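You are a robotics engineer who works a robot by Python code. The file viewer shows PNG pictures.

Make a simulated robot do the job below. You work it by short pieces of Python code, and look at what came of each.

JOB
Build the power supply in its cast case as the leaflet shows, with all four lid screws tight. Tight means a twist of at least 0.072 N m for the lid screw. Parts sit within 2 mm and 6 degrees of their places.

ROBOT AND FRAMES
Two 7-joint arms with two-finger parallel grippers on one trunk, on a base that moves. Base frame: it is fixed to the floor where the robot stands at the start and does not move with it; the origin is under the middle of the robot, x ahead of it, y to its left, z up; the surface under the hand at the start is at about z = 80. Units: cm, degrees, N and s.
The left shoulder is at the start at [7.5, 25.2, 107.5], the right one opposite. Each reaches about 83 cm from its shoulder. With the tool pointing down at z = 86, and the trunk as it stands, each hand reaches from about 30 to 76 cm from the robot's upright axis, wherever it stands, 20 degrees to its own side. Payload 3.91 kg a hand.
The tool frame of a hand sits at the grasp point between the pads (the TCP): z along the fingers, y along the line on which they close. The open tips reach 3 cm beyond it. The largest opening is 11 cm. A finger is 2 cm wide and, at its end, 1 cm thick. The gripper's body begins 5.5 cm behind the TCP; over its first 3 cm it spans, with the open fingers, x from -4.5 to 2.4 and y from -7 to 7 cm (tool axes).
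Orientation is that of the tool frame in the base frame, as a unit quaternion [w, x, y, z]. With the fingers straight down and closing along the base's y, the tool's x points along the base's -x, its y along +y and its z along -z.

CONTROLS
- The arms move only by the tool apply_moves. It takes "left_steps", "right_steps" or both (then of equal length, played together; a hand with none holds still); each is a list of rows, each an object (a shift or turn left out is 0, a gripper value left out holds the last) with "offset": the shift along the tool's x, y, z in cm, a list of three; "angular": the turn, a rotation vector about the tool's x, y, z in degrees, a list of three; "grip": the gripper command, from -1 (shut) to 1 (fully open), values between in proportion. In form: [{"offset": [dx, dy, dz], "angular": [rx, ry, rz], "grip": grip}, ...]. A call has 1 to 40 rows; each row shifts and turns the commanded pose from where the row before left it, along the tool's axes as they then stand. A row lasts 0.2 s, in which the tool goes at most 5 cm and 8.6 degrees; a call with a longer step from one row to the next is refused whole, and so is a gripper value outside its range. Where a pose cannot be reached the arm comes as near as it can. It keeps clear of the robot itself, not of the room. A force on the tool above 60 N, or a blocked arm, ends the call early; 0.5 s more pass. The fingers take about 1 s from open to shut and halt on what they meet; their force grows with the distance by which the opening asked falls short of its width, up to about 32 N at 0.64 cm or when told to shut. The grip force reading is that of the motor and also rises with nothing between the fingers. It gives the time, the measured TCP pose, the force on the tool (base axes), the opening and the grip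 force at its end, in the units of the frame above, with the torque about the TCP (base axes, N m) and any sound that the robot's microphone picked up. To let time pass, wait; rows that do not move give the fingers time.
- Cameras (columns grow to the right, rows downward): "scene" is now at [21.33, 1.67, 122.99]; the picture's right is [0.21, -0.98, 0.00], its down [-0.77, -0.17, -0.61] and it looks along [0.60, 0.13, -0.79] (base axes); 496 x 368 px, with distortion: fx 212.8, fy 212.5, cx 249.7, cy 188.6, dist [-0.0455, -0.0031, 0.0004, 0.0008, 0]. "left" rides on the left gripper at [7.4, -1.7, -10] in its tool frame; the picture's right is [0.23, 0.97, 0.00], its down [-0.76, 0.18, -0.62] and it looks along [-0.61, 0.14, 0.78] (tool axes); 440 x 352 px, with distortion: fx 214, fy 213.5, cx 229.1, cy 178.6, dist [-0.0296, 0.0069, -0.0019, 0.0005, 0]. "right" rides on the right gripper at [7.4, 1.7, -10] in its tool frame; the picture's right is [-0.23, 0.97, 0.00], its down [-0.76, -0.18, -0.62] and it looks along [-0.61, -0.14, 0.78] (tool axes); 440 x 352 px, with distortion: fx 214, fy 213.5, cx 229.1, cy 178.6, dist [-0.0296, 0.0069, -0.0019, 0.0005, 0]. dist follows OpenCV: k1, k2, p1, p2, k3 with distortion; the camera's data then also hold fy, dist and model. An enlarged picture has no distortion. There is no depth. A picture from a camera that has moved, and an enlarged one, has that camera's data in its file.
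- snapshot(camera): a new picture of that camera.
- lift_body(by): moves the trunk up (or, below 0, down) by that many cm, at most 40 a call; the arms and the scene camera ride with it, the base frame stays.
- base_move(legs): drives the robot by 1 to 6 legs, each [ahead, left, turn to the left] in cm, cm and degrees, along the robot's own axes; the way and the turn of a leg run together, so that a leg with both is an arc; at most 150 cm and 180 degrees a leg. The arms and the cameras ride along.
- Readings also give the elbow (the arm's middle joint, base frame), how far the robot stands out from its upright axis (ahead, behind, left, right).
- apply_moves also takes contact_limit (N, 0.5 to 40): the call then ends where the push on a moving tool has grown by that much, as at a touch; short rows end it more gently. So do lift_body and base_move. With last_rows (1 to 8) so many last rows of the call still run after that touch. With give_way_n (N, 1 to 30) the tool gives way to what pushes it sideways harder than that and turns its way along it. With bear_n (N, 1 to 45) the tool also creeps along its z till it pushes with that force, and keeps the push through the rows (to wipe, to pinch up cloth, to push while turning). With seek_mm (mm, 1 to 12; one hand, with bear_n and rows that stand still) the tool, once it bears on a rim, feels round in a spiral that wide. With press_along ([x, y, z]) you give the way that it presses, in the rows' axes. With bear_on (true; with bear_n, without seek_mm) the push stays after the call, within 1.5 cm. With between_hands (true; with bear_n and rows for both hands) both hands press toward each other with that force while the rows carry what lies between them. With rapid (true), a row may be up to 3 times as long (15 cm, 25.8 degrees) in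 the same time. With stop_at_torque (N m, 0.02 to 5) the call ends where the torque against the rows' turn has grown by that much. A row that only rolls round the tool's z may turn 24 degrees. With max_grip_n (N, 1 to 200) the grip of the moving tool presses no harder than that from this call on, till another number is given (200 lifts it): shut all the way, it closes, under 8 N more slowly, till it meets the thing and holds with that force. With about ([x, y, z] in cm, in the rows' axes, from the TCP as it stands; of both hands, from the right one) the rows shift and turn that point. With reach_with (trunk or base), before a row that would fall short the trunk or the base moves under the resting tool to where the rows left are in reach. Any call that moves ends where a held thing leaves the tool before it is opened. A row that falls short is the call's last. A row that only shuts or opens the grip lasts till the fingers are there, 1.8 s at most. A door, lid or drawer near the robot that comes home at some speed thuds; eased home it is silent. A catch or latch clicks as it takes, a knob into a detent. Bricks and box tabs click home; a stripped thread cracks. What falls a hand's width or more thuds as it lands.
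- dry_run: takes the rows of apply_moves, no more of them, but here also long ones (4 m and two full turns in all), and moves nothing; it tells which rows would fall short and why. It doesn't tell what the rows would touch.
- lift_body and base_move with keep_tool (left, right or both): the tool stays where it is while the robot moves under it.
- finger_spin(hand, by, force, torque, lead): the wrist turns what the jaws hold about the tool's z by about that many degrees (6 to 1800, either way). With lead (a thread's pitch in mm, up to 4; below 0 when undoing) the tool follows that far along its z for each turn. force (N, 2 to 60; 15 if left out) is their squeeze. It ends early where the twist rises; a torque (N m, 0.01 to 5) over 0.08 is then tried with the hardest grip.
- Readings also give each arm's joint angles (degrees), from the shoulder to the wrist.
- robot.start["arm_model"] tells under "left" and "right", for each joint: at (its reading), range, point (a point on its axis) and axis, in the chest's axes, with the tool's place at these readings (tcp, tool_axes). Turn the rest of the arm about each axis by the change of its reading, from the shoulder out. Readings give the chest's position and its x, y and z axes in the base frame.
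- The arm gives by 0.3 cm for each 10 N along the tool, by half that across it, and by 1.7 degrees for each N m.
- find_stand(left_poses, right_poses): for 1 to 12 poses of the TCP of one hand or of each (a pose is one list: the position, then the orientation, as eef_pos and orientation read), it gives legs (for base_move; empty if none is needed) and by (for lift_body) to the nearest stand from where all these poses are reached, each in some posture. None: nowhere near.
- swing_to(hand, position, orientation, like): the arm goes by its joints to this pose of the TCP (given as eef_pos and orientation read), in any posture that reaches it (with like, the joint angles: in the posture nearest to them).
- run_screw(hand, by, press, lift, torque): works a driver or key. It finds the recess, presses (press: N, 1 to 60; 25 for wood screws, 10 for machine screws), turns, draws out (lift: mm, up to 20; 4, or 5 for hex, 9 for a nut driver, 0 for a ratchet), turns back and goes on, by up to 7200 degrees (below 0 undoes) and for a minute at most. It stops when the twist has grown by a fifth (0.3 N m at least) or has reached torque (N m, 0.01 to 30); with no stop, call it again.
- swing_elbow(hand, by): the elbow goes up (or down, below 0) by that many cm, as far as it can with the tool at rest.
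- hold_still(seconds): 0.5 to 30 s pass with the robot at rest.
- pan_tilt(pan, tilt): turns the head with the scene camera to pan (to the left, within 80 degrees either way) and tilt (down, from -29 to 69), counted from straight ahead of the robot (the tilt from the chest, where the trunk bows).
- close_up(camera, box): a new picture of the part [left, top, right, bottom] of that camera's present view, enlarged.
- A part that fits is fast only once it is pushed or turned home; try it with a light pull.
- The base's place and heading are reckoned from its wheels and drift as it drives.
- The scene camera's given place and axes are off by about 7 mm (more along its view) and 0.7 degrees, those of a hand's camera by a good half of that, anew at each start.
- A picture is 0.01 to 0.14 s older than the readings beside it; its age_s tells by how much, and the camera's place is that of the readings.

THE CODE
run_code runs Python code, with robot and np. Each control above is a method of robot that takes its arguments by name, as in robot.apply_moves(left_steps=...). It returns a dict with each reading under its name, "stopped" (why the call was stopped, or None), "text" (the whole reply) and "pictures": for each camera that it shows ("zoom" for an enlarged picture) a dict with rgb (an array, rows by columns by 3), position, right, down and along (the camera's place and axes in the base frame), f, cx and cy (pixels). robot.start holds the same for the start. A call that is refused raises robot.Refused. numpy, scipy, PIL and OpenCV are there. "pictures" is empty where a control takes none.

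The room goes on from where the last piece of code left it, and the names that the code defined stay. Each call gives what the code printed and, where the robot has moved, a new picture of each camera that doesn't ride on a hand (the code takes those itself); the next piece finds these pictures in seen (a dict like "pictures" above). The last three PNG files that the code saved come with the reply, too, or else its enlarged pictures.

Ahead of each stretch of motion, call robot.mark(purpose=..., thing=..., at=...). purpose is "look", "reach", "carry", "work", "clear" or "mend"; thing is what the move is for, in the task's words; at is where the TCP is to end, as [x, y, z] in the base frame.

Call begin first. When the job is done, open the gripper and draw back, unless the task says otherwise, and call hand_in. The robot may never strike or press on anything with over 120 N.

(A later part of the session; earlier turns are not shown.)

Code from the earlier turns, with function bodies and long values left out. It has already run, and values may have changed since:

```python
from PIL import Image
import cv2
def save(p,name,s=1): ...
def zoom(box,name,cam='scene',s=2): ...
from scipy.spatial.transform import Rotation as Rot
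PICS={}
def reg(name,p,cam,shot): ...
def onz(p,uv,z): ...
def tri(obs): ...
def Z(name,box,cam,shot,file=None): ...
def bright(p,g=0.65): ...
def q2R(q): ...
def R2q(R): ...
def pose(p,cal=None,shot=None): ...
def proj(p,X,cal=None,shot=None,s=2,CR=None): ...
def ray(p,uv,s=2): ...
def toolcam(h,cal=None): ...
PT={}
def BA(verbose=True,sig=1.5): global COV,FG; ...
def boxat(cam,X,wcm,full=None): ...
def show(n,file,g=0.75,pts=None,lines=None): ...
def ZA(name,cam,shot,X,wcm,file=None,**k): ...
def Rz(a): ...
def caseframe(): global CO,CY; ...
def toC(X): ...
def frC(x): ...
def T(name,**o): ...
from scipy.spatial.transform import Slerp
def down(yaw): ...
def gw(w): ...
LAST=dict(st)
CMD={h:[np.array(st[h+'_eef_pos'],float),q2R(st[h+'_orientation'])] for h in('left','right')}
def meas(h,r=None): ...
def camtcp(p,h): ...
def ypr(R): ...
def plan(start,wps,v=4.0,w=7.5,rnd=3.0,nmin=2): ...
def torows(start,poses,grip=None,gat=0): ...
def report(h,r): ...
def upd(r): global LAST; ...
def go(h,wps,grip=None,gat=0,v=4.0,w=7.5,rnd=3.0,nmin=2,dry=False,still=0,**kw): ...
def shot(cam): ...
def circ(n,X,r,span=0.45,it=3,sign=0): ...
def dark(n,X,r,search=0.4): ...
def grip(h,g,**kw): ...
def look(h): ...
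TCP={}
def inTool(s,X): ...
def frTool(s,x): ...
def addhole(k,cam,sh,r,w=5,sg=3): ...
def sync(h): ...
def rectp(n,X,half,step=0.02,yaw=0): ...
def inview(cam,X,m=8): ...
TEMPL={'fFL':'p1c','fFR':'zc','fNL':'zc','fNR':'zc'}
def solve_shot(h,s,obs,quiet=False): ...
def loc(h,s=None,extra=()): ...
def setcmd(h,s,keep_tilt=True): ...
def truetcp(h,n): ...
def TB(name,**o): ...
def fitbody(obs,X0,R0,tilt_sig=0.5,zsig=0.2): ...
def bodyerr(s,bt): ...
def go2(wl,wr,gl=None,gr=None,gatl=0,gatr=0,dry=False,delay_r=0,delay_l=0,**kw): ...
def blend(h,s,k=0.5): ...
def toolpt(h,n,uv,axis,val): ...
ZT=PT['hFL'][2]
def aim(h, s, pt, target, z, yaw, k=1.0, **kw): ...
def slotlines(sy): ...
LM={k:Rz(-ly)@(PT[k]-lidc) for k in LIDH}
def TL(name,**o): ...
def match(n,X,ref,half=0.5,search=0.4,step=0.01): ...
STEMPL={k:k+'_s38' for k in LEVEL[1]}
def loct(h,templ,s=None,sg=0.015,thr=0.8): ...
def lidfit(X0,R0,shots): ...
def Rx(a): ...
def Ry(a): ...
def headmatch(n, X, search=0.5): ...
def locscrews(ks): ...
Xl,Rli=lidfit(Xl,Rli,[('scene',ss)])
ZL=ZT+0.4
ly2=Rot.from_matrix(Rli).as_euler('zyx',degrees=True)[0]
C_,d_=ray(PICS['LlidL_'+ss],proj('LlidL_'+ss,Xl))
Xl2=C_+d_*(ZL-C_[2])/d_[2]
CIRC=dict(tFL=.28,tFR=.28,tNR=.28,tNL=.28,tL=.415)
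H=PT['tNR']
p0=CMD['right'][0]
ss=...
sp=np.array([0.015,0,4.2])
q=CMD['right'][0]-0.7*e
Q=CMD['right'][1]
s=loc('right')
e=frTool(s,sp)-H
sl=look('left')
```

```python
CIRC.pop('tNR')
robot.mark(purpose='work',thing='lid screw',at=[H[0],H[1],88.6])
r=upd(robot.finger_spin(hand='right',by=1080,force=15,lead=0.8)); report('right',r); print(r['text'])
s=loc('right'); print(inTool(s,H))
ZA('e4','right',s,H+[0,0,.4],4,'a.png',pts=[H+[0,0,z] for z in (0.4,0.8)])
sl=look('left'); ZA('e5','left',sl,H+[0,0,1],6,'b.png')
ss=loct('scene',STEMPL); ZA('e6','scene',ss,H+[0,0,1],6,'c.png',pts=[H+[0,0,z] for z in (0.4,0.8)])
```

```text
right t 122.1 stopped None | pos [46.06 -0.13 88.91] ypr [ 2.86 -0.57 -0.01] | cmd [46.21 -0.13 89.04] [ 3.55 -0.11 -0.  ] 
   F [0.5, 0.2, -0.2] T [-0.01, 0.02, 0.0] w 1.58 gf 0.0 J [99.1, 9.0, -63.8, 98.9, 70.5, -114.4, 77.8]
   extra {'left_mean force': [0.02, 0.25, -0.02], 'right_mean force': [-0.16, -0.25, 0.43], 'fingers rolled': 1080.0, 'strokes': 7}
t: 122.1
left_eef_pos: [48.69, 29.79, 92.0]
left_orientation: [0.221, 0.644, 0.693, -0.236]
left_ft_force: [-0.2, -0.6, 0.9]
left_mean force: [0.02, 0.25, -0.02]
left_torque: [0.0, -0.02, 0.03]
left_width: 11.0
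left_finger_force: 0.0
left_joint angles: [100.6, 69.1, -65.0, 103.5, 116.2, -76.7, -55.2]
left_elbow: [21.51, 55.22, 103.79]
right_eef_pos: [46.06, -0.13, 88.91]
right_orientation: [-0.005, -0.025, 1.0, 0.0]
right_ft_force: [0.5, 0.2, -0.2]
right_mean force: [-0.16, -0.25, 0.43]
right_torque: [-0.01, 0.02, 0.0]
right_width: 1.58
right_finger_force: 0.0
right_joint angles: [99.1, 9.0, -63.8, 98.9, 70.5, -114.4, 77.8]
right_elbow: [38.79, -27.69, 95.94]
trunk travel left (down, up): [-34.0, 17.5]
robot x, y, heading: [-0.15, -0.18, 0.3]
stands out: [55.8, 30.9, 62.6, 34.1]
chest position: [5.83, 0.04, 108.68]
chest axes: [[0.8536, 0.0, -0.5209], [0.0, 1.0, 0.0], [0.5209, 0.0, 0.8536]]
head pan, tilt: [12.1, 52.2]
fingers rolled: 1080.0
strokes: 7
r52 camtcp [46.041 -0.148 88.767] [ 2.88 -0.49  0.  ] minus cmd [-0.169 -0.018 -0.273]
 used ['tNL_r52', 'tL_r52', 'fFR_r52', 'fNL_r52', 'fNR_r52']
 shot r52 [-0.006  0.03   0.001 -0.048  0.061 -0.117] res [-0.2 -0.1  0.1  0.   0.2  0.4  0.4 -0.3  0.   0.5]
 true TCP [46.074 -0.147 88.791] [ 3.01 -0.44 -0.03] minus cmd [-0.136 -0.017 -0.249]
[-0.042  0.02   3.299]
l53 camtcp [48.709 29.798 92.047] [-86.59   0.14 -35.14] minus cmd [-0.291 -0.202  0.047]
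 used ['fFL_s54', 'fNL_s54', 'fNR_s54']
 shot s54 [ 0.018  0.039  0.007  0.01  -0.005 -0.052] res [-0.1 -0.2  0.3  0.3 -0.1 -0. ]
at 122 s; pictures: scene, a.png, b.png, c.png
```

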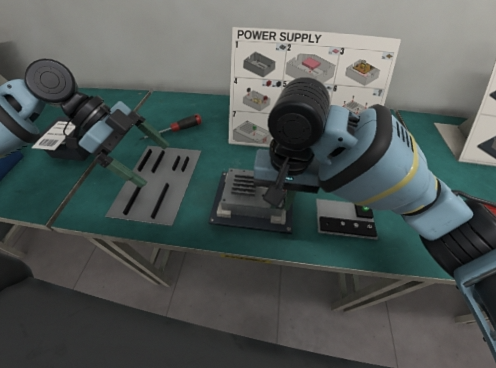

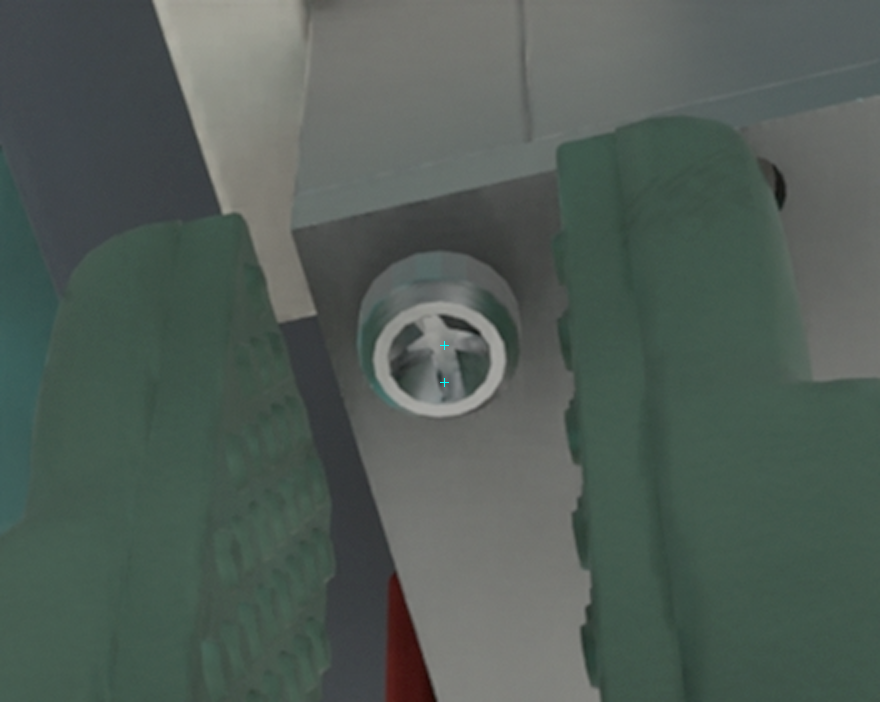

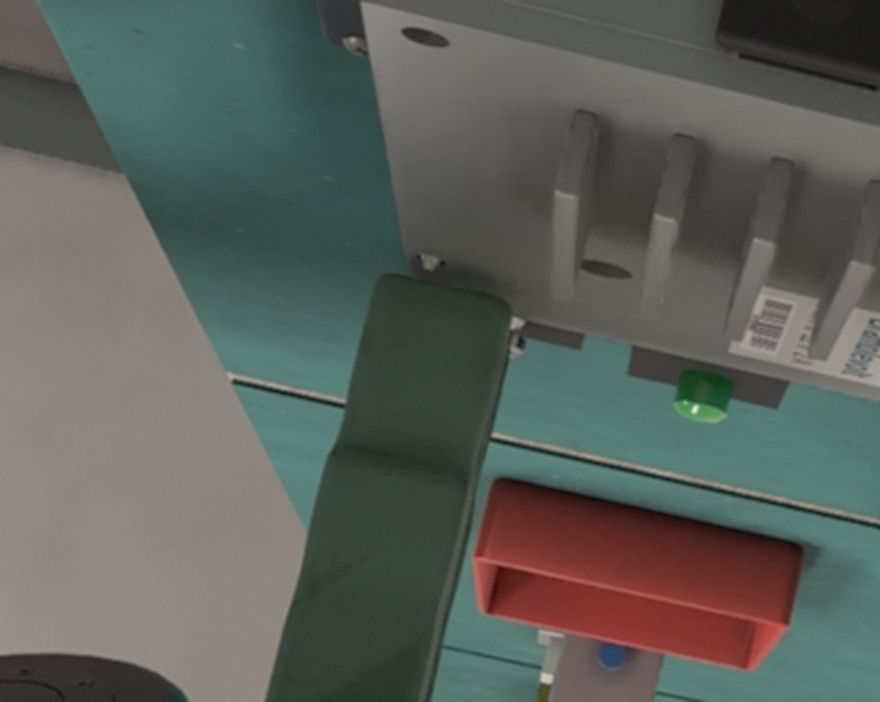

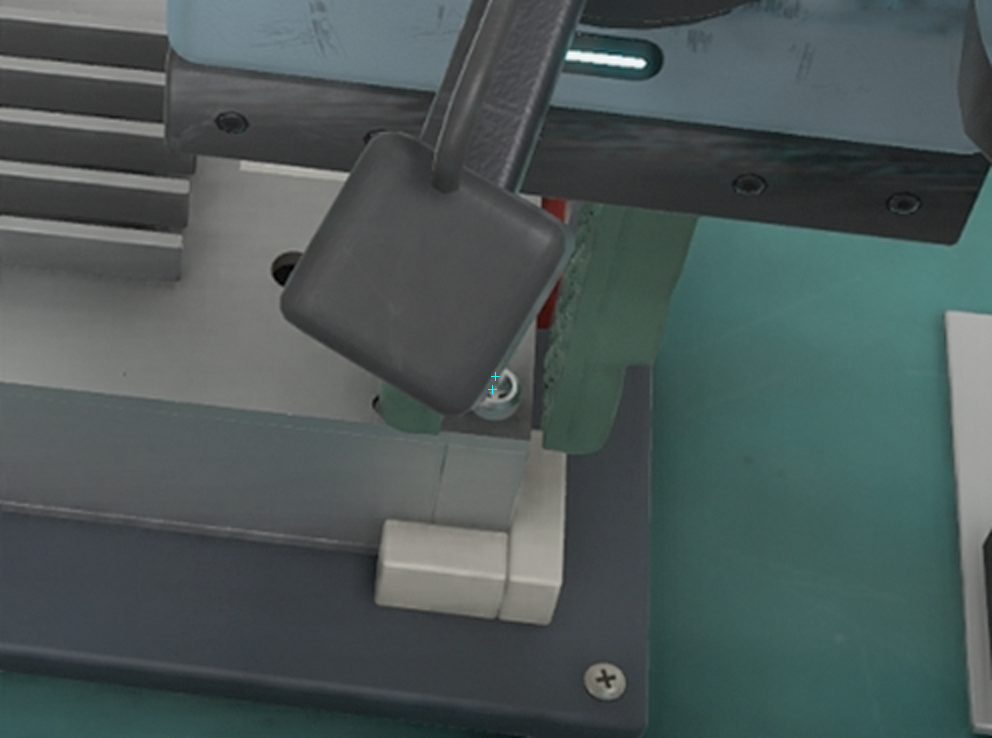

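```python
def headz(n,H):
    X,m,v=headmatch(n,H+[0,0,0.45],search=0.35); C,d=ray(PICS[n],proj(n,X))
    t=((H-C)[:2]@d[:2])/(d[:2]@d[:2]); P=C+t*d; print(' head top over lid',(P-H).round(3),round(float(m)),round(float(v),1)); return P[2]-H[2]
headz('e4',H)
r=upd(robot.finger_spin(hand='right',by=900,force=15,lead=0.8,torque=0.13)); report('right',r); print(r['text'][-400:])
s=loc('right'); print(inTool(s,H))
ZA('e4','right',s,H+[0,0,.4],4,'a.png',pts=[H+[0,0,z] for z in (0.4,0.8)]); headz('e4',H)
sl=look('left'); ZA('e5','left',sl,H+[0,0,1],6,'b.png')
```

```text
head top over lid [-0.005 -0.029  0.563] 131 9.3
right t 167.5 stopped it turns too hard, or the strokes slip, at about 0.11 N m | pos [46.18 -0.07 88.68] ypr [91.95 -0.33  0.16] | cmd [46.21 -0.13 89.04] [ 3.55 -0.11 -0.  ] 
   F [-0.9, 1.2, -0.5] T [0.03, 0.02, 0.01] w 3.52 gf 0.1 J [105.2, 11.8, -71.3, 99.3, 76.5, -107.0, -9.1]
   extra {'left_mean force': [-0.08, 0.0, -0.21], 'right_mean force': [0.09, 0.24, -0.13], 'fingers rolled': 792.0, 'strokes': 7}
right_elbow: [39.61, -29.16, 99.37]
trunk travel left (down, up): [-34.0, 17.4]
robot x, y, heading: [-0.15, -0.18, 0.3]
stands out: [55.8, 30.8, 62.6, 35.4]
chest position: [5.77, 0.02, 108.72]
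chest axes: [[0.8541, 0.0, -0.5202], [0.0, 1.0, 0.0], [0.5202, 0.0, 0.8541]]
head pan, tilt: [12.1, 52.2]
fingers rolled: 792.0
strokes: 7
stopped: it turns too hard, or the strokes slip, at about 0.11 N m
r55 camtcp [46.03  -0.199 88.625] [92.04 -0.33  0.25] minus cmd [-0.18  -0.069 -0.415]
 used ['tFR_r55', 'tL_r55', 'fFR_r55']
 shot r55 [-0.075  0.049  0.011 -0.08   0.026 -0.078] res [-0.6 -0.1  0.2 -0.2  1.1  1.6]
 true TCP [46.11  -0.154 88.657] [92.12 -0.28  0.33] minus cmd [-0.1   -0.024 -0.383]
[-0.01   0.005  3.165]
 head top over lid [ 0.018 -0.003  0.37 ] 83 4.0
l56 camtcp [48.709 29.798 92.046] [-86.59   0.14 -35.14] minus cmd [-0.291 -0.202  0.046]
at 168 s; pictures: scene, a.png, b.png
```

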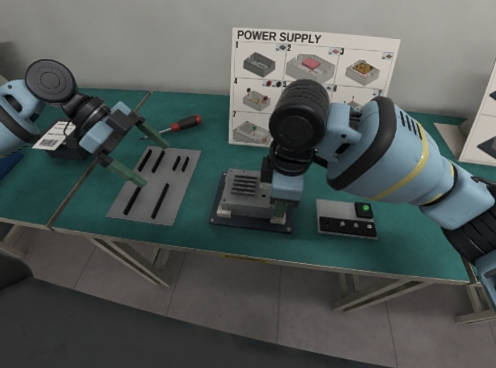

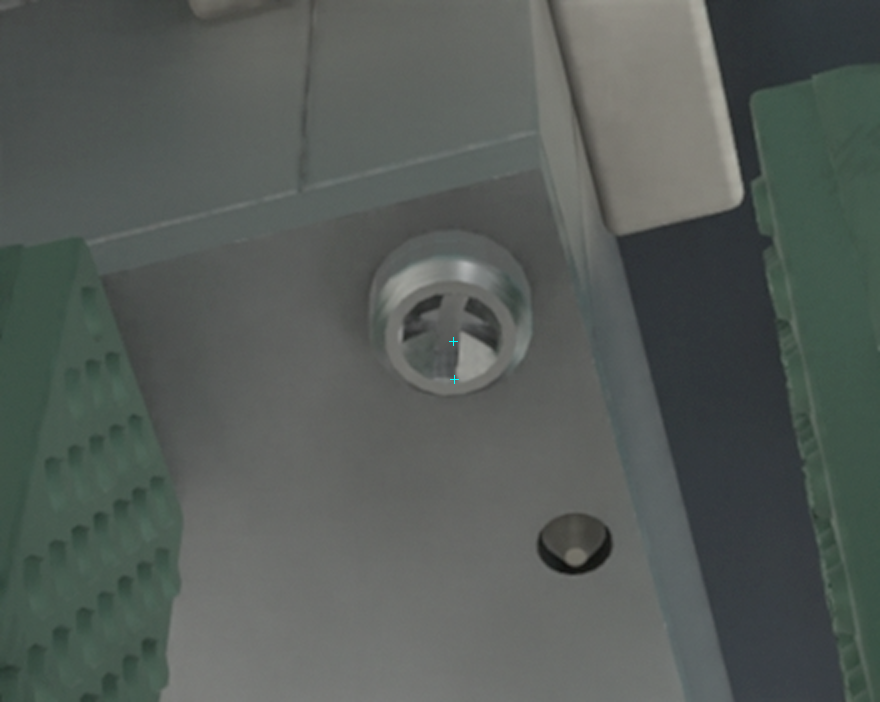

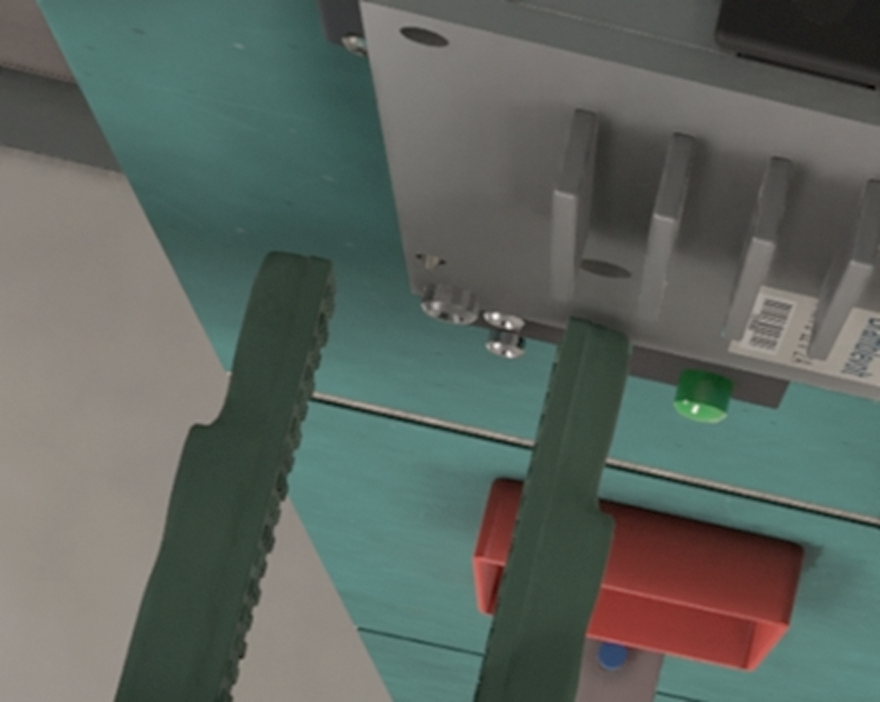

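```python
setcmd('right',s); q=CMD['right'][0]+[0,0,-0.07]; Q=CMD['right'][1]
go('right',[(q,Q)],v=0.3,grip=gw(1.5))
r=grip('right',-1,max_grip_n=200)
s=loc('right'); print(inTool(s,H)); ZA('e7','right',s,H+[0,0,.4],4,'a.png')
r=upd(robot.apply_moves(right_steps=[{'angular':[0,0,2.5]}]*10,stop_at_torque=0.16)); report('right',r)
TT=[r['right_torque'][2]]
for i in range(3):
    r=upd(robot.hold_still(seconds=0.5)); TT.append(r['right_torque'][2]); print(r['right_torque'],r['right_mean force'])
s=loc('right'); print(inTool(s,H)); ZA('e8','right',s,H+[0,0,.4],4,'b.png')
a,_=rectp('e4',H+[0,0,.3],0.6,0.004); b,_=rectp('e7',H+[0,0,.3],0.6,0.004); c,_=rectp('e8',H+[0,0,.3],0.6,0.004)
Image.fromarray(np.hstack([a,b,c])).save('c.png')
```

```text
right t 169.4 stopped None | pos [45.99 -0.16 88.67] ypr [91.95 -0.33  0.16] | cmd [46.11  -0.154 88.587] [92.12  0.   -0.  ] 
   F [0.7, -0.1, -0.7] T [0.01, -0.02, 0.0] w 1.53 gf 0.0 J [107.8, 12.6, -74.5, 99.3, 78.9, -104.0, -8.4]
   extra {"right joints allow a turn about the tool's z of": [180.0, -160.0]}
right t 170.0 stopped None | pos [45.99 -0.17 88.68] ypr [91.95 -0.33  0.16] | cmd [46.11  -0.154 88.587] [92.12  0.   -0.  ] 
   F [-0.6, -0.7, 0.0] T [0.01, 0.0, 0.02] w 0.72 gf 32.4 J [107.8, 12.6, -74.4, 99.3, 78.9, -104.0, -8.4]
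   extra {'left_mean force': [0.03, 0.11, -0.37], 'right_mean force': [-0.25, 0.33, 0.26], "right joints allow a turn about the tool's z of": [180.0, -160.0]}
r57 camtcp [46.069 -0.234 88.619] [91.95 -0.34  0.29] minus cmd [-0.041 -0.08   0.033]
 used ['tFR_r57', 'fFR_r57']
 shot r57 [-0.051  0.053  0.115 -0.085  0.044 -0.017] res [-0.3 -0.3  0.8  1.4]
 true TCP [46.134 -0.117 88.574] [91.99 -0.35  0.38] minus cmd [ 0.024  0.037 -0.013]
[0.029 0.027 3.082]
right t 173.0 stopped None | pos [46.01 -0.17 88.71] ypr [67.25 -0.29  0.22] | cmd [46.11  -0.154 88.587] [92.12  0.   -0.  ] 
   F [-0.5, 1.2, 1.0] T [0.0, 0.01, 0.1] w 0.76 gf 32.5 J [112.0, 13.6, -79.5, 99.2, 82.7, -99.4, 17.0]
   extra {"right joints allow a turn about the tool's z of": [160.0, -190.0]}
[0.01, -0.05, 0.04] [-0.07, 0.03, 0.01]
[-0.04, 0.04, 0.02] [-0.39, 0.06, -0.23]
[-0.02, 0.02, 0.0] [-0.26, -0.06, 0.03]
r58 camtcp [46.062 -0.261 88.67 ] [67.1  -0.24  0.36] minus cmd [-0.048 -0.107  0.083]
 used ['tFR_r58', 'fFR_r58', 'fNL_r58', 'fNR_r58']
 shot r58 [ 0.014  0.041  0.09  -0.067  0.075 -0.027] res [-0.  -0.4  0.2  1.   0.3  0.1 -0.3  0.3]
 true TCP [46.096 -0.162 88.635] [67.17 -0.24  0.44] minus cmd [-0.014 -0.008  0.048]
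[-0.014 -0.001  3.143]
at 174 s; pictures: scene, a.png, b.png, c.png
```

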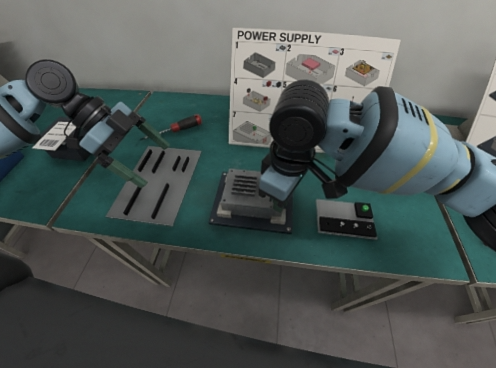

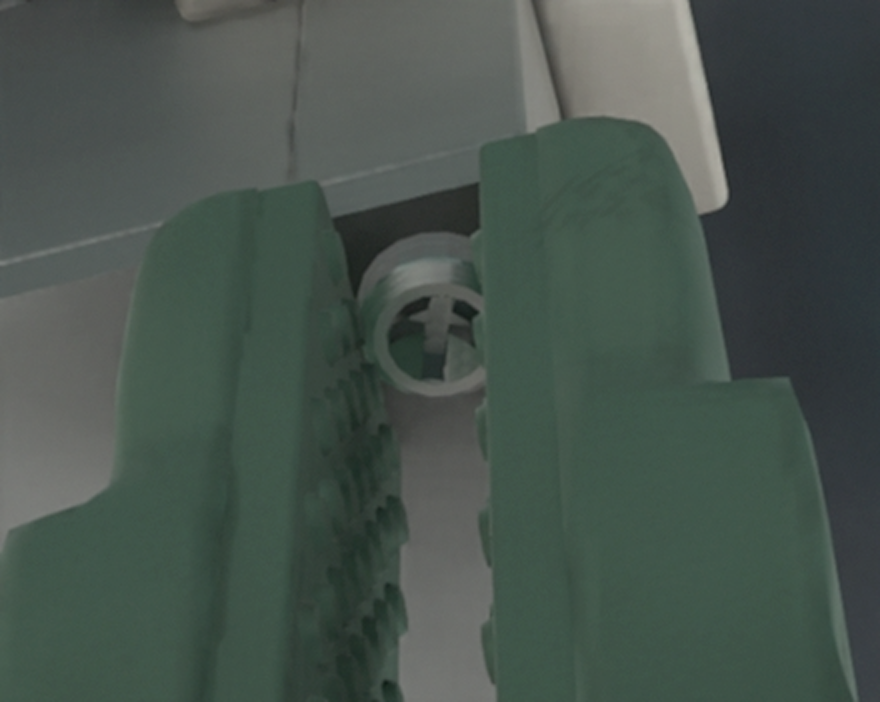

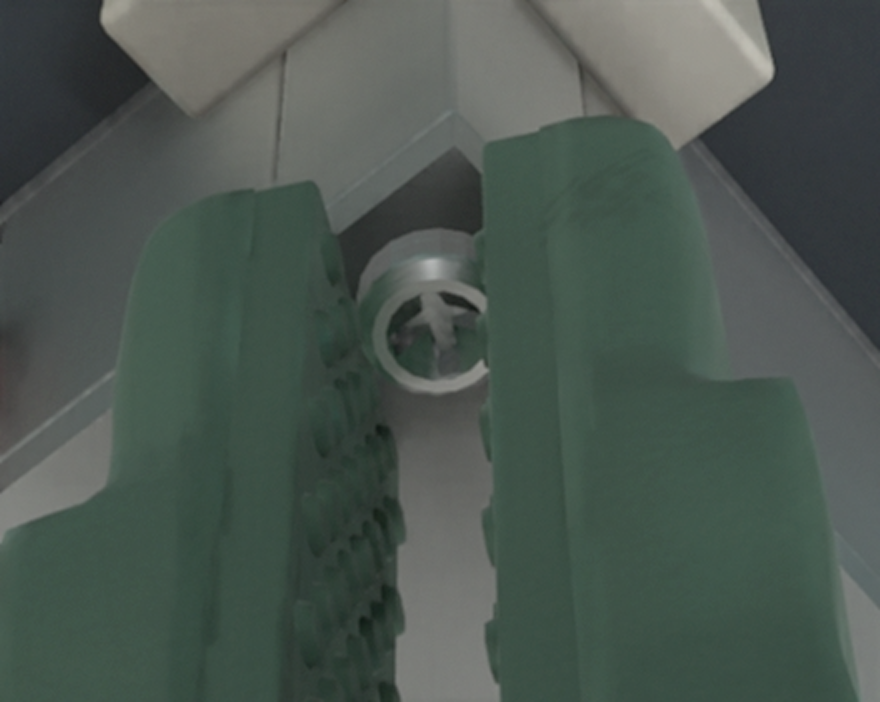

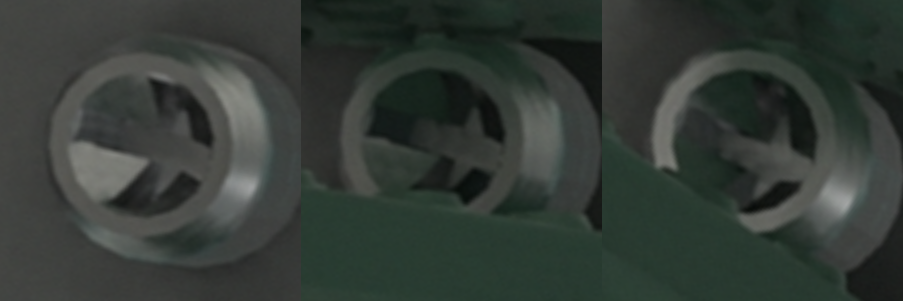

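```python
r=upd(robot.apply_moves(right_steps=[{'angular':[0,0,4]}]*4,stop_at_torque=0.11)); report('right',r)
s=loc('right'); print(inTool(s,H)); ZA('e9','right',s,H+[0,0,.4],4,'b.png')
d,_=rectp('e9',H+[0,0,.3],0.6,0.004)
Image.fromarray(np.hstack([b,c,d])).save('c.png')
```

```text
right t 176.2 stopped None | pos [46.04 -0.16 88.71] ypr [50.93 -0.2   0.41] | cmd [46.11  -0.154 88.587] [92.12  0.   -0.  ] 
   F [-0.3, 0.3, -0.9] T [0.04, -0.05, 0.0] w 0.72 gf 32.0 J [111.2, 13.5, -78.5, 99.3, 81.8, -100.1, 33.0]
   extra {"right joints allow a turn about the tool's z of": [140.0, -200.0]}
r59 camtcp [46.124 -0.199 88.616] [51.13 -0.11  0.47] minus cmd [ 0.014 -0.045  0.03 ]
 used ['tFR_r59', 'fFR_r59', 'fNL_r59', 'fNR_r59']
 shot r59 [ 0.022  0.025  0.015 -0.052  0.112 -0.017] res [-0.1 -0.5  0.1  1.3  0.7  0.1 -0.3  0.6]
 true TCP [46.126 -0.14  88.628] [51.21 -0.12  0.56] minus cmd [0.016 0.015 0.041]
[0.032 0.013 3.136]
at 176 s; pictures: scene, b.png, c.png
```

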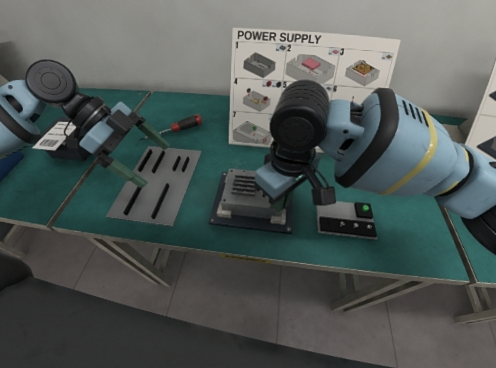

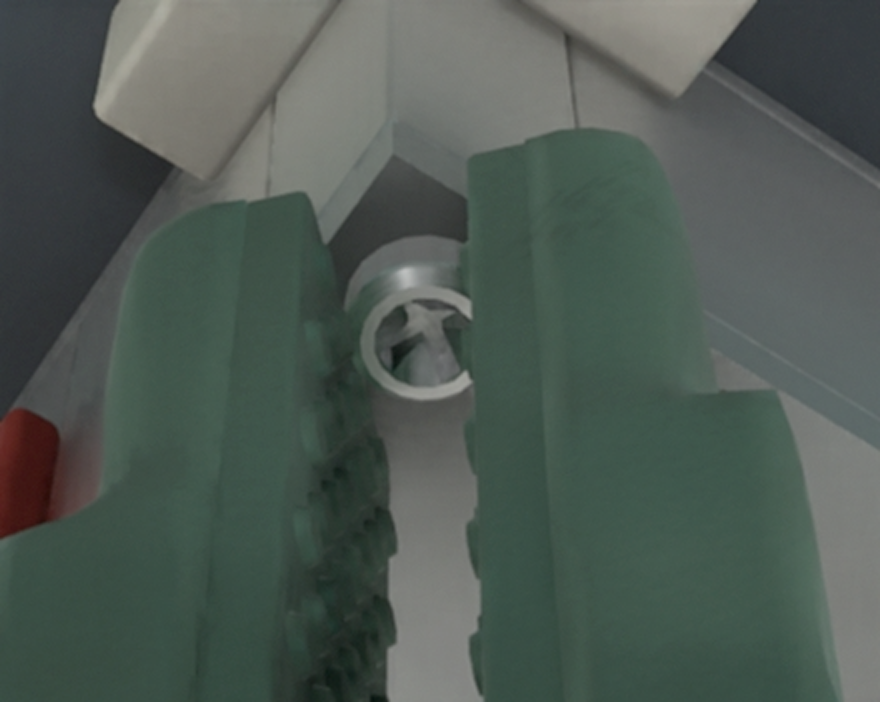

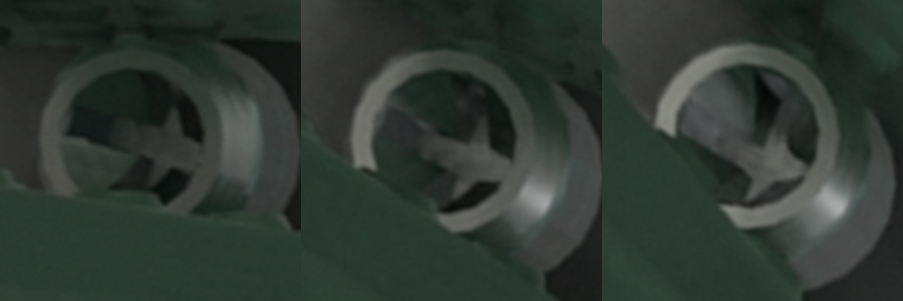

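```python
setcmd('right',s,keep_tilt=False); CMD['right'][1]=Slerp([0,1],Rot.from_matrix([CMD['right'][1],down(ypr(CMD['right'][1])[0])]))(0.5).as_matrix()
p0=CMD['right'][0]
robot.mark(purpose='clear',thing='lid screw',at=[p0[0],p0[1],90.5])
grip('right',gw(1.5))
def toscrew(k,rest):
    S=PT[k]; p0=CMD['right'][0]
    robot.mark(purpose='reach',thing='lid screw',at=[S[0],S[1],84.42])
    go('right',[([p0[0],p0[1],91.5],CMD['right'][1]),([S[0],S[1],91],down(3.8)),([S[0],S[1],85.6],down(3.8))],grip=gw(2.1),gat=2,rnd=2)
    sr=locscrews([k]+rest); print(inTool(sr,S)); show(k+'_'+sr,'a.png',pts=[S]); return sr
sr=toscrew('s2',['s3','s4'])
```

```text
right t 176.7 stopped None | pos [46.04 -0.16 88.71] ypr [50.93 -0.2   0.41] | cmd [46.126 -0.14  88.628] [51.21 -0.06  0.28] 
   F [-0.3, 0.0, 0.5] T [-0.02, 0.0, 0.0] w 1.52 gf 0.1 J [111.2, 13.5, -78.5, 99.3, 81.8, -100.1, 33.0]
   extra {'left_mean force': [0.12, -0.12, 0.13], 'right_mean force': [-0.47, -0.03, -0.16], "right joints allow a turn about the tool's z of": [140.0, -200.0]}
right t 179.3 stopped None | pos [ 46.88 -14.77  85.87] ypr [ 3.9  -0.12  0.11] | cmd [ 46.826 -14.604  85.6  ] [3.8 0.  0. ] 
   F [-0.6, -0.2, -0.2] T [0.01, 0.03, -0.01] w 2.13 gf 0.0 J [109.8, 37.6, -81.0, 111.8, 82.3, -95.1, 69.4]
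   extra {"right joints allow a turn about the tool's z of": [100.0, -240.0]}
r60 camtcp [ 46.872 -14.701  85.714] [ 3.77 -0.03  0.13] minus cmd [ 0.045 -0.097  0.114]
s2 [-0.01 -0.03  0.  ] 183.30235 6.6028523
s3 [1. 1. 0.] 74.25632 0.93149114
s4 [-0.01 -0.02  0.  ] 164.66606 3.8042943
 shot r60 [ 0.028  0.007 -0.019 -0.002  0.008  0.003] res [ 0.1  0.  -0.1  0. ]
 true TCP [ 46.871 -14.671  85.733] [ 3.77 -0.02  0.14] minus cmd [ 0.045 -0.067  0.133]
[0.039 0.06  3.976]
at 179 s; pictures: scene, a.png
```

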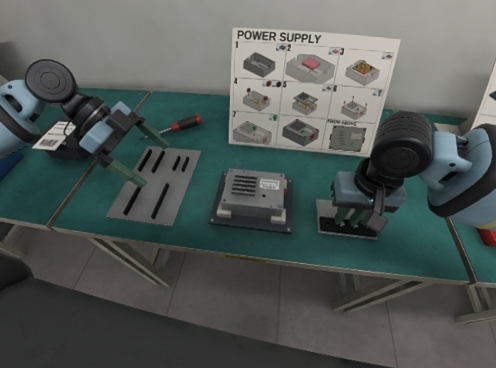

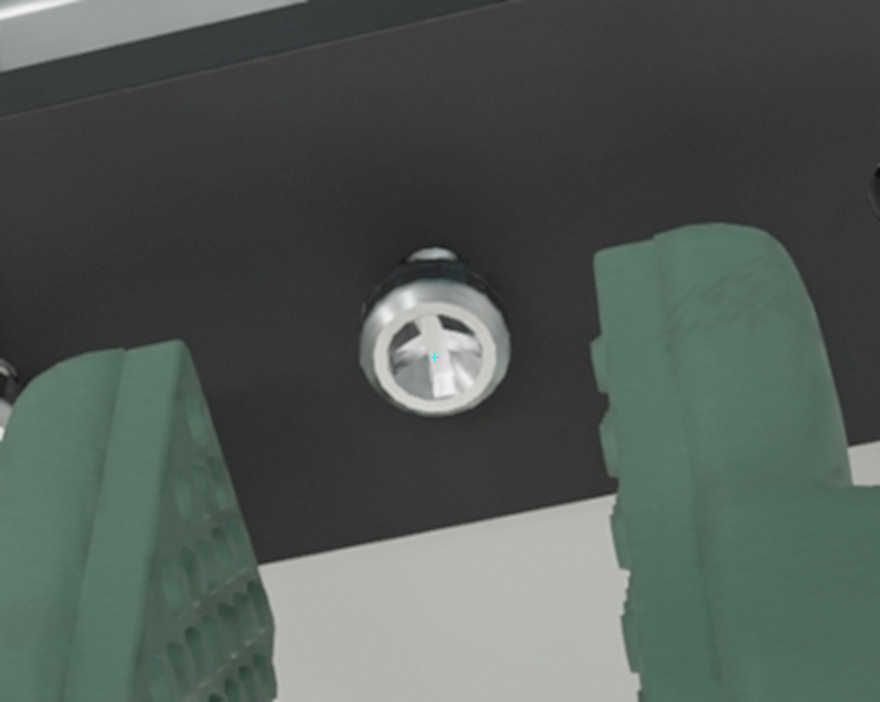

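```python
def pickscrew(k,sr,hk):
    global H
    S=PT[k]; blend('right',sr,0.7)
    go('right',[([S[0],S[1],84.42],down(3.8))],v=0.8)
    grip('right',-1,max_grip_n=15)
    H=PT[hk]; p0=CMD['right'][0]
    assert 0.72<LAST['right_width']<1.0
    robot.mark(purpose='carry',thing='lid screw',at=[H[0],H[1],88.95])
    d=(H-p0)[:2]; d=2*d/np.linalg.norm(d)
    go('right',[([p0[0],p0[1],86.5],down(3.8)),([p0[0]+d[0],p0[1]+d[1],92],down(3.8)),([H[0],H[1],92],down(3.8)),([H[0],H[1],90.3],down(3.8))],v=3.5,rnd=1.5,still=1)
    s=loc('right'); print('err',frTool(s,sp)-H)
    P=[frTool(s,[0,0,2.65]),frTool(s,sp),H]
    ZA('e4','right',s,frTool(s,[0,0,3.6]),4,'a.png',pts=P)
    ss=loct('scene',STEMPL); ZA('e6','scene',ss,H+[0,0,1],6,'c.png',pts=P)
    sl=look('left'); ZA('e5','left',sl,H+[0,0,1],6,'b.png',pts=P)
    return s
go('right',[([46.8,-14.6,92],down(3.8)),([53.85,12.47,92],down(3.8)),([53.85,12.47,88.5],down(3.8))],dry=True)
s=pickscrew('s2',sr,'tFL')
```

```text
12 every row is in reach
right t 180.5 stopped None | pos [ 46.67 -14.44  84.41] ypr [ 3.9  -0.11 -0.  ] | cmd [ 46.826 -14.604  84.42 ] [3.8 0.  0. ] 
   F [0.3, 0.1, -0.1] T [0.0, -0.01, 0.0] w 2.13 gf 0.1 J [108.4, 37.3, -81.8, 111.6, 80.7, -94.0, 69.4]
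   extra {"right joints allow a turn about the tool's z of": [100.0, -240.0]}
right t 181.7 stopped None | pos [ 46.68 -14.45  84.4 ] ypr [ 3.9  -0.11 -0.  ] | cmd [ 46.826 -14.604  84.42 ] [3.8 0.  0. ] 
   F [0.5, 0.5, -0.4] T [0.03, 0.02, -0.03] w 0.81 gf 15.4 J [108.4, 37.3, -81.8, 111.6, 80.6, -94.0, 69.4]
   extra {'left_mean force': [-0.13, -0.06, 0.0], 'right_mean force': [-0.08, -0.09, -0.13], "right joints allow a turn about the tool's z of": [100.0, -240.0]}
right t 184.8 stopped None | pos [53.95 12.62 90.22] ypr [ 3.9  -0.12  0.11] | cmd [53.846 12.467 90.3  ] [3.8 0.  0. ] 
   F [-0.8, -0.1, 0.0] T [-0.03, -0.01, -0.01] w 0.81 gf 15.6 J [119.3, -14.1, -82.6, 52.7, 83.8, -95.0, 62.5]
   extra {"right joints allow a turn about the tool's z of": [110.0, -230.0]}
r61 camtcp [54.027 12.726 90.269] [ 3.79 -0.    0.03] minus cmd [ 0.18   0.259 -0.031]
 used ['tFL_r61', 'tFR_r61', 'tL_r61']
 shot r61 [-0.044 -0.004  0.025  0.023  0.043 -0.063] res [-0.2 -0.   0.3  0.1 -0.2 -0.1]
 true TCP [54.029 12.69  90.244] [ 3.87 -0.02  0.03] minus cmd [ 0.183  0.223 -0.056]
err [0.166 0.224 0.552]
 used ['fFL_s62', 'fFR_s62', 'fNL_s62', 'fNR_s62']
 shot s62 [ 0.006  0.028  0.004 -0.01   0.017 -0.04 ] res [ 0.2  0.  -0.2 -0.3 -0.   0.1  0.1  0.2]
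l63 camtcp [48.708 29.798 92.057] [-86.6    0.14 -35.14] minus cmd [-0.292 -0.202  0.057]
at 185 s; pictures: scene, a.png, c.png, b.png
```

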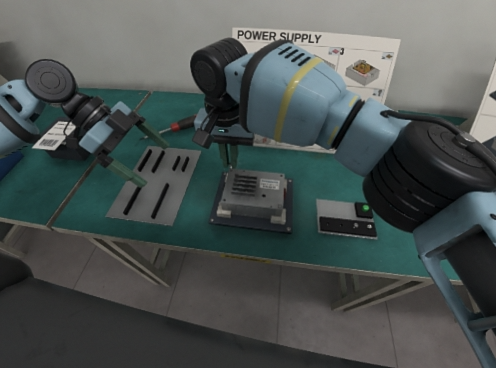

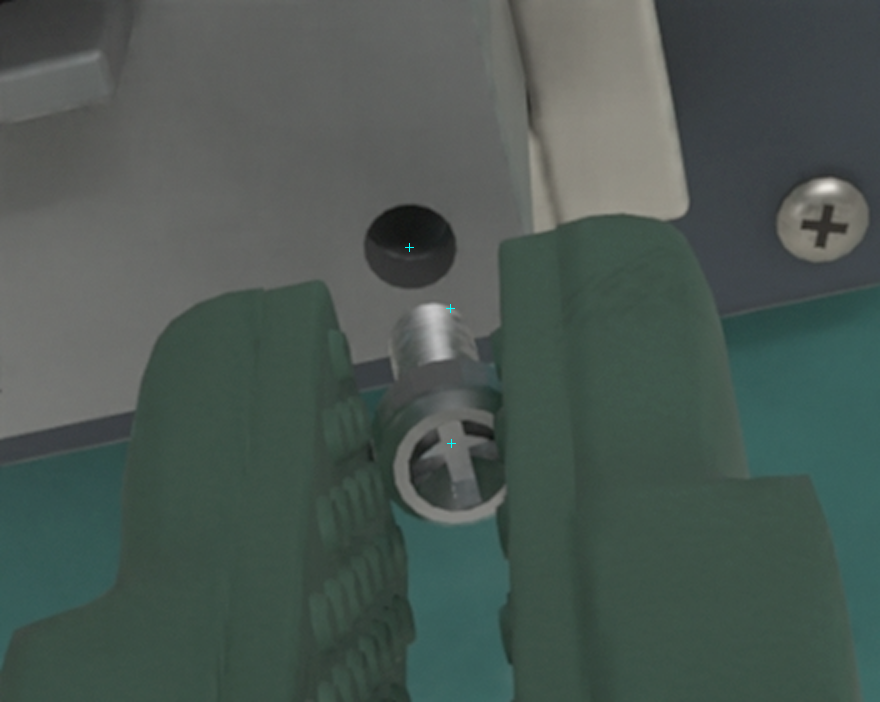

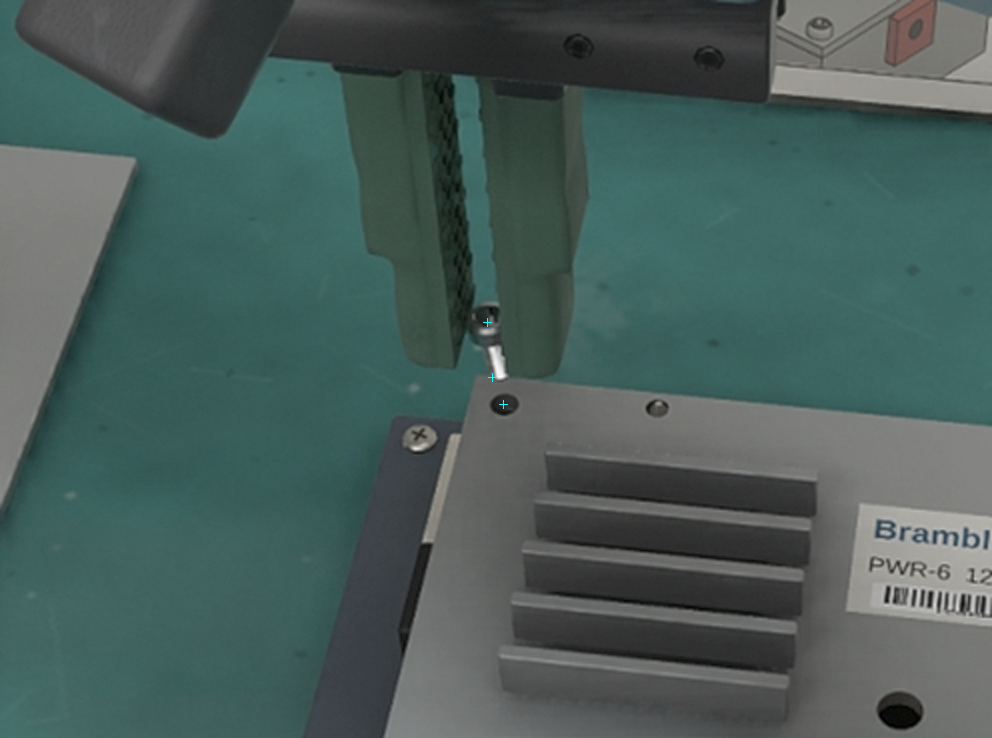

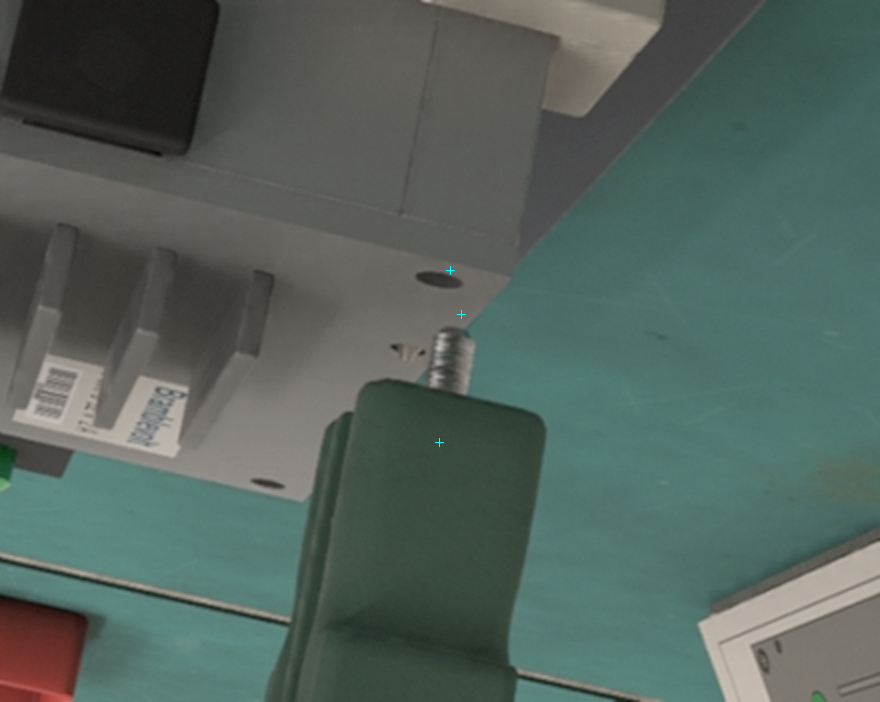

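```python
sl=PICS['e5']['shot']
solve_shot('left',sl,[('e5',np.array([439.5,279.5]),PT['tFL'],.012),('e5',np.array([268,483]),PT['tFR'],.012)])
ZA('e5b','left',sl,H+[0,0,1],4); 
im=cv2.resize(bright(PICS['e5'])[150:215,200:255],None,fx=10,fy=10,interpolation=cv2.INTER_CUBIC)
im2=cv2.resize(bright(PICS['e6'])[140:205,215:270],None,fx=10,fy=10,interpolation=cv2.INTER_CUBIC)
Image.fromarray(np.hstack([im,im2])).save('a.png')
X=T('tip',e4=(431,336),e5=(453,334)); print(inTool(s,X),proj('e6',X))
X=T('head',e4=(458,466),e6=(486,317)); print(inTool(s,X),proj('e5',X))
for z in (2.5,2.6,2.7): print(toolpt('right','e4',(458,466),2,z), proj('e5',frTool(s,toolpt('right','e4',(458,466),2,z))))
```

```text
shot l63 [ 0.124 -0.089 -0.047  0.034 -0.03   0.023] res [ 0.4 -0.2 -0.3  0.1]
 true TCP [48.79  29.89  91.956] [-86.64   0.12 -35.12] minus cmd [-0.21  -0.11  -0.044]
tip [54.113 12.556 86.133] case [ 4.567  6.104 86.133] [0.019, 0.019]
[-0.075 -0.142  4.111] [499.78  371.585]
head [54.141 12.719 87.632] case [ 4.606  6.266 87.632] [0.02, 0.02]
[-0.114  0.02   2.612] [438.268 456.553]
[-0.066  0.022  2.5  ] [432.522 465.03 ]
[-0.125  0.009  2.6  ] [438.793 458.019]
[-0.184 -0.004  2.7  ] [445.046 451.029]
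at 185 s; pictures: a.png
```

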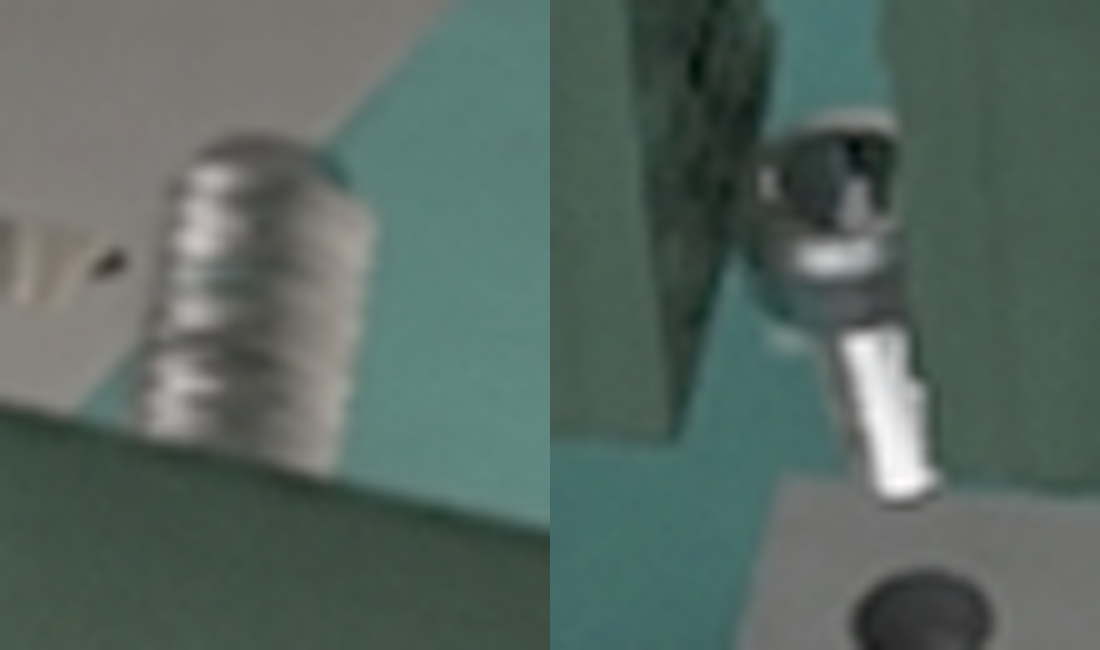

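```python
sp2=np.array([-0.075,-0.142,4.13]); hp2=np.array([-0.11,0.0,2.8])
CMD['right']=[TCP[s][0].copy(),TCP[s][1].copy()]
Q=Ry(-1.0)@Rx(5.0)@down(3.85)
e=frTool(s,sp2)-H
go('right',[(H+[0,0,0.28]+0.15*e*[1,1,0]-Q@sp2,Q)],v=0.3,w=2,still=1)
s=loc('right'); e=frTool(s,sp2)-H; print('err',e)
ZA('e4','right',s,frTool(s,[0,0,3.6]),4,'a.png',pts=[frTool(s,sp2),H])
```

```text
right t 186.0 stopped None | pos [53.59 11.93 89.94] ypr [3.83 0.87 4.72] | cmd [53.73  12.256 89.896] [3.95 1.   4.99] 
   F [-0.3, -0.6, -0.8] T [-0.01, -0.04, 0.03] w 0.81 gf 15.4 J [117.4, -9.0, -81.2, 61.0, 82.9, -91.7, 65.5]
   extra {"right joints allow a turn about the tool's z of": [110.0, -230.0]}
r64 camtcp [53.649 11.989 89.958] [3.8  0.87 4.63] minus cmd [-0.081 -0.267  0.062]
 used ['tFR_r64', 'tL_r64']
 shot r64 [ 0.049 -0.002  0.049  0.047  0.098 -0.051] res [ 0.4 -0.1 -0.3  0.1]
 true TCP [53.681 12.059 89.919] [3.9  0.83 4.68] minus cmd [-0.048 -0.198  0.023]
err [-0.021 -0.207  0.301]
at 186 s; pictures: scene, a.png
```

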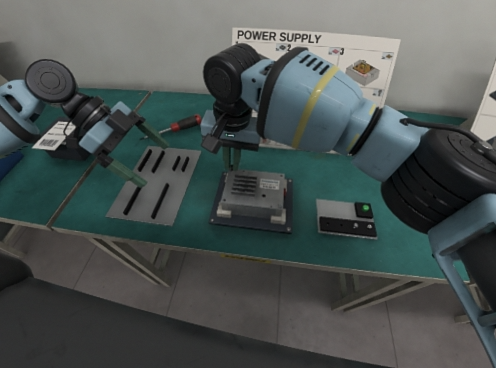

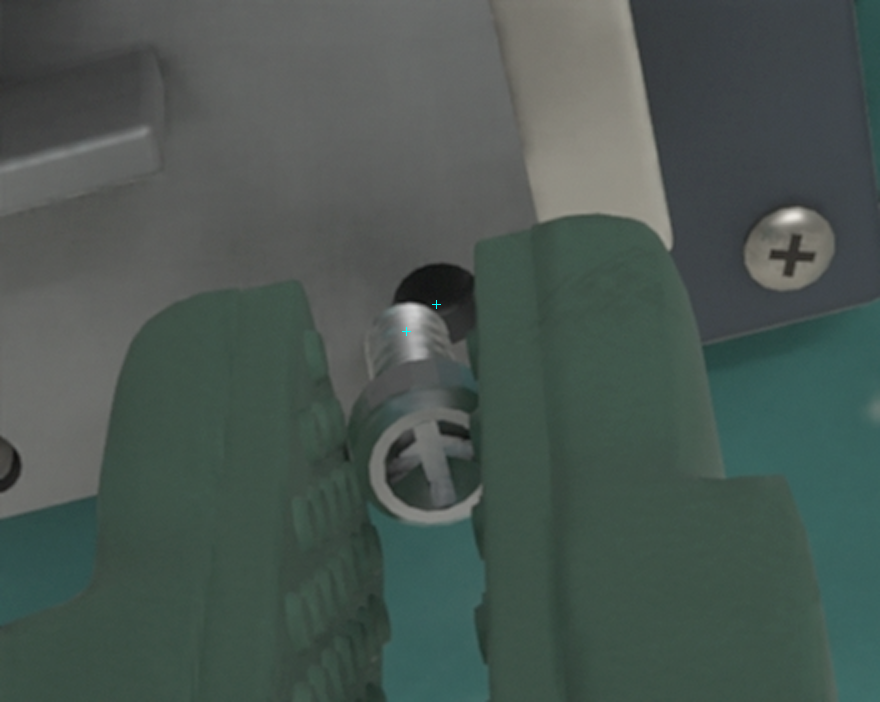

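```python
def nudge(s,pt,dz,k=0.75):
    e=frTool(s,pt)-H; CMD['right']=[TCP[s][0].copy(),TCP[s][1].copy()]
    go('right',[(CMD['right'][0]+[-k*e[0],-k*e[1],dz-e[2]],CMD['right'][1])],v=0.3)
    s=loc('right'); e=frTool(s,pt)-H; print('err',e); return s,e
def insert(s,pt,k=0.7,depth=1.1,lim=3):
    e=frTool(s,pt)-H; CMD['right']=[TCP[s][0].copy(),TCP[s][1].copy()]; q=CMD['right'][0]-k*e*[1,1,0]; Q=CMD['right'][1]
    go('right',[(q-[0,0,0.05],Q),(q-[0,0,e[2]+depth],Q)],v=0.14,rnd=0.02,contact_limit=lim)
    s=loc('right'); e=frTool(s,pt)-H; print('err',e); return s,e
CIRC.pop('tFL'); TEMPL['fFL']='e4'; PICS['ref_fFL']=PICS['e4']; TEMPL['fFL']='ref_fFL'
s,e=nudge(s,sp2,0.15)
if np.linalg.norm(e[:2])<0.08: s,e=insert(s,sp2)
ZA('e4','right',s,frTool(s,[0,0,3.6]),4,'a.png',pts=[frTool(s,sp2),H])
sl=look('left'); ZA('e5','left',sl,H+[0,0,1],6,'b.png')
```

```text
right t 187.0 stopped None | pos [53.66 12.25 89.71] ypr [3.94 0.64 4.72] | cmd [53.697 12.214 89.768] [3.9  0.83 4.68] 
   F [-0.6, 1.1, 0.4] T [0.03, 0.01, -0.02] w 0.81 gf 15.4 J [117.2, -9.4, -81.3, 60.6, 82.8, -91.6, 65.5]
   extra {"right joints allow a turn about the tool's z of": [110.0, -230.0]}
r65 camtcp [53.68  12.174 89.542] [3.93 0.74 4.72] minus cmd [-0.017 -0.04  -0.226]
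 used ['tFR_r65', 'tL_r65', 'fFL_r65']
 shot r65 [ 0.085  0.027 -0.162 -0.018  0.016 -0.03 ] res [-0.   0.3  0.  -0.2  0.2 -0.1]
 true TCP [53.616 12.262 89.695] [3.96 0.76 4.72] minus cmd [-0.081  0.048 -0.073]
err [-0.091 -0.001  0.077]
l66 camtcp [48.709 29.798 92.047] [-86.59   0.14 -35.14] minus cmd [-0.291 -0.202  0.047]
at 187 s; pictures: scene, a.png, b.png
```

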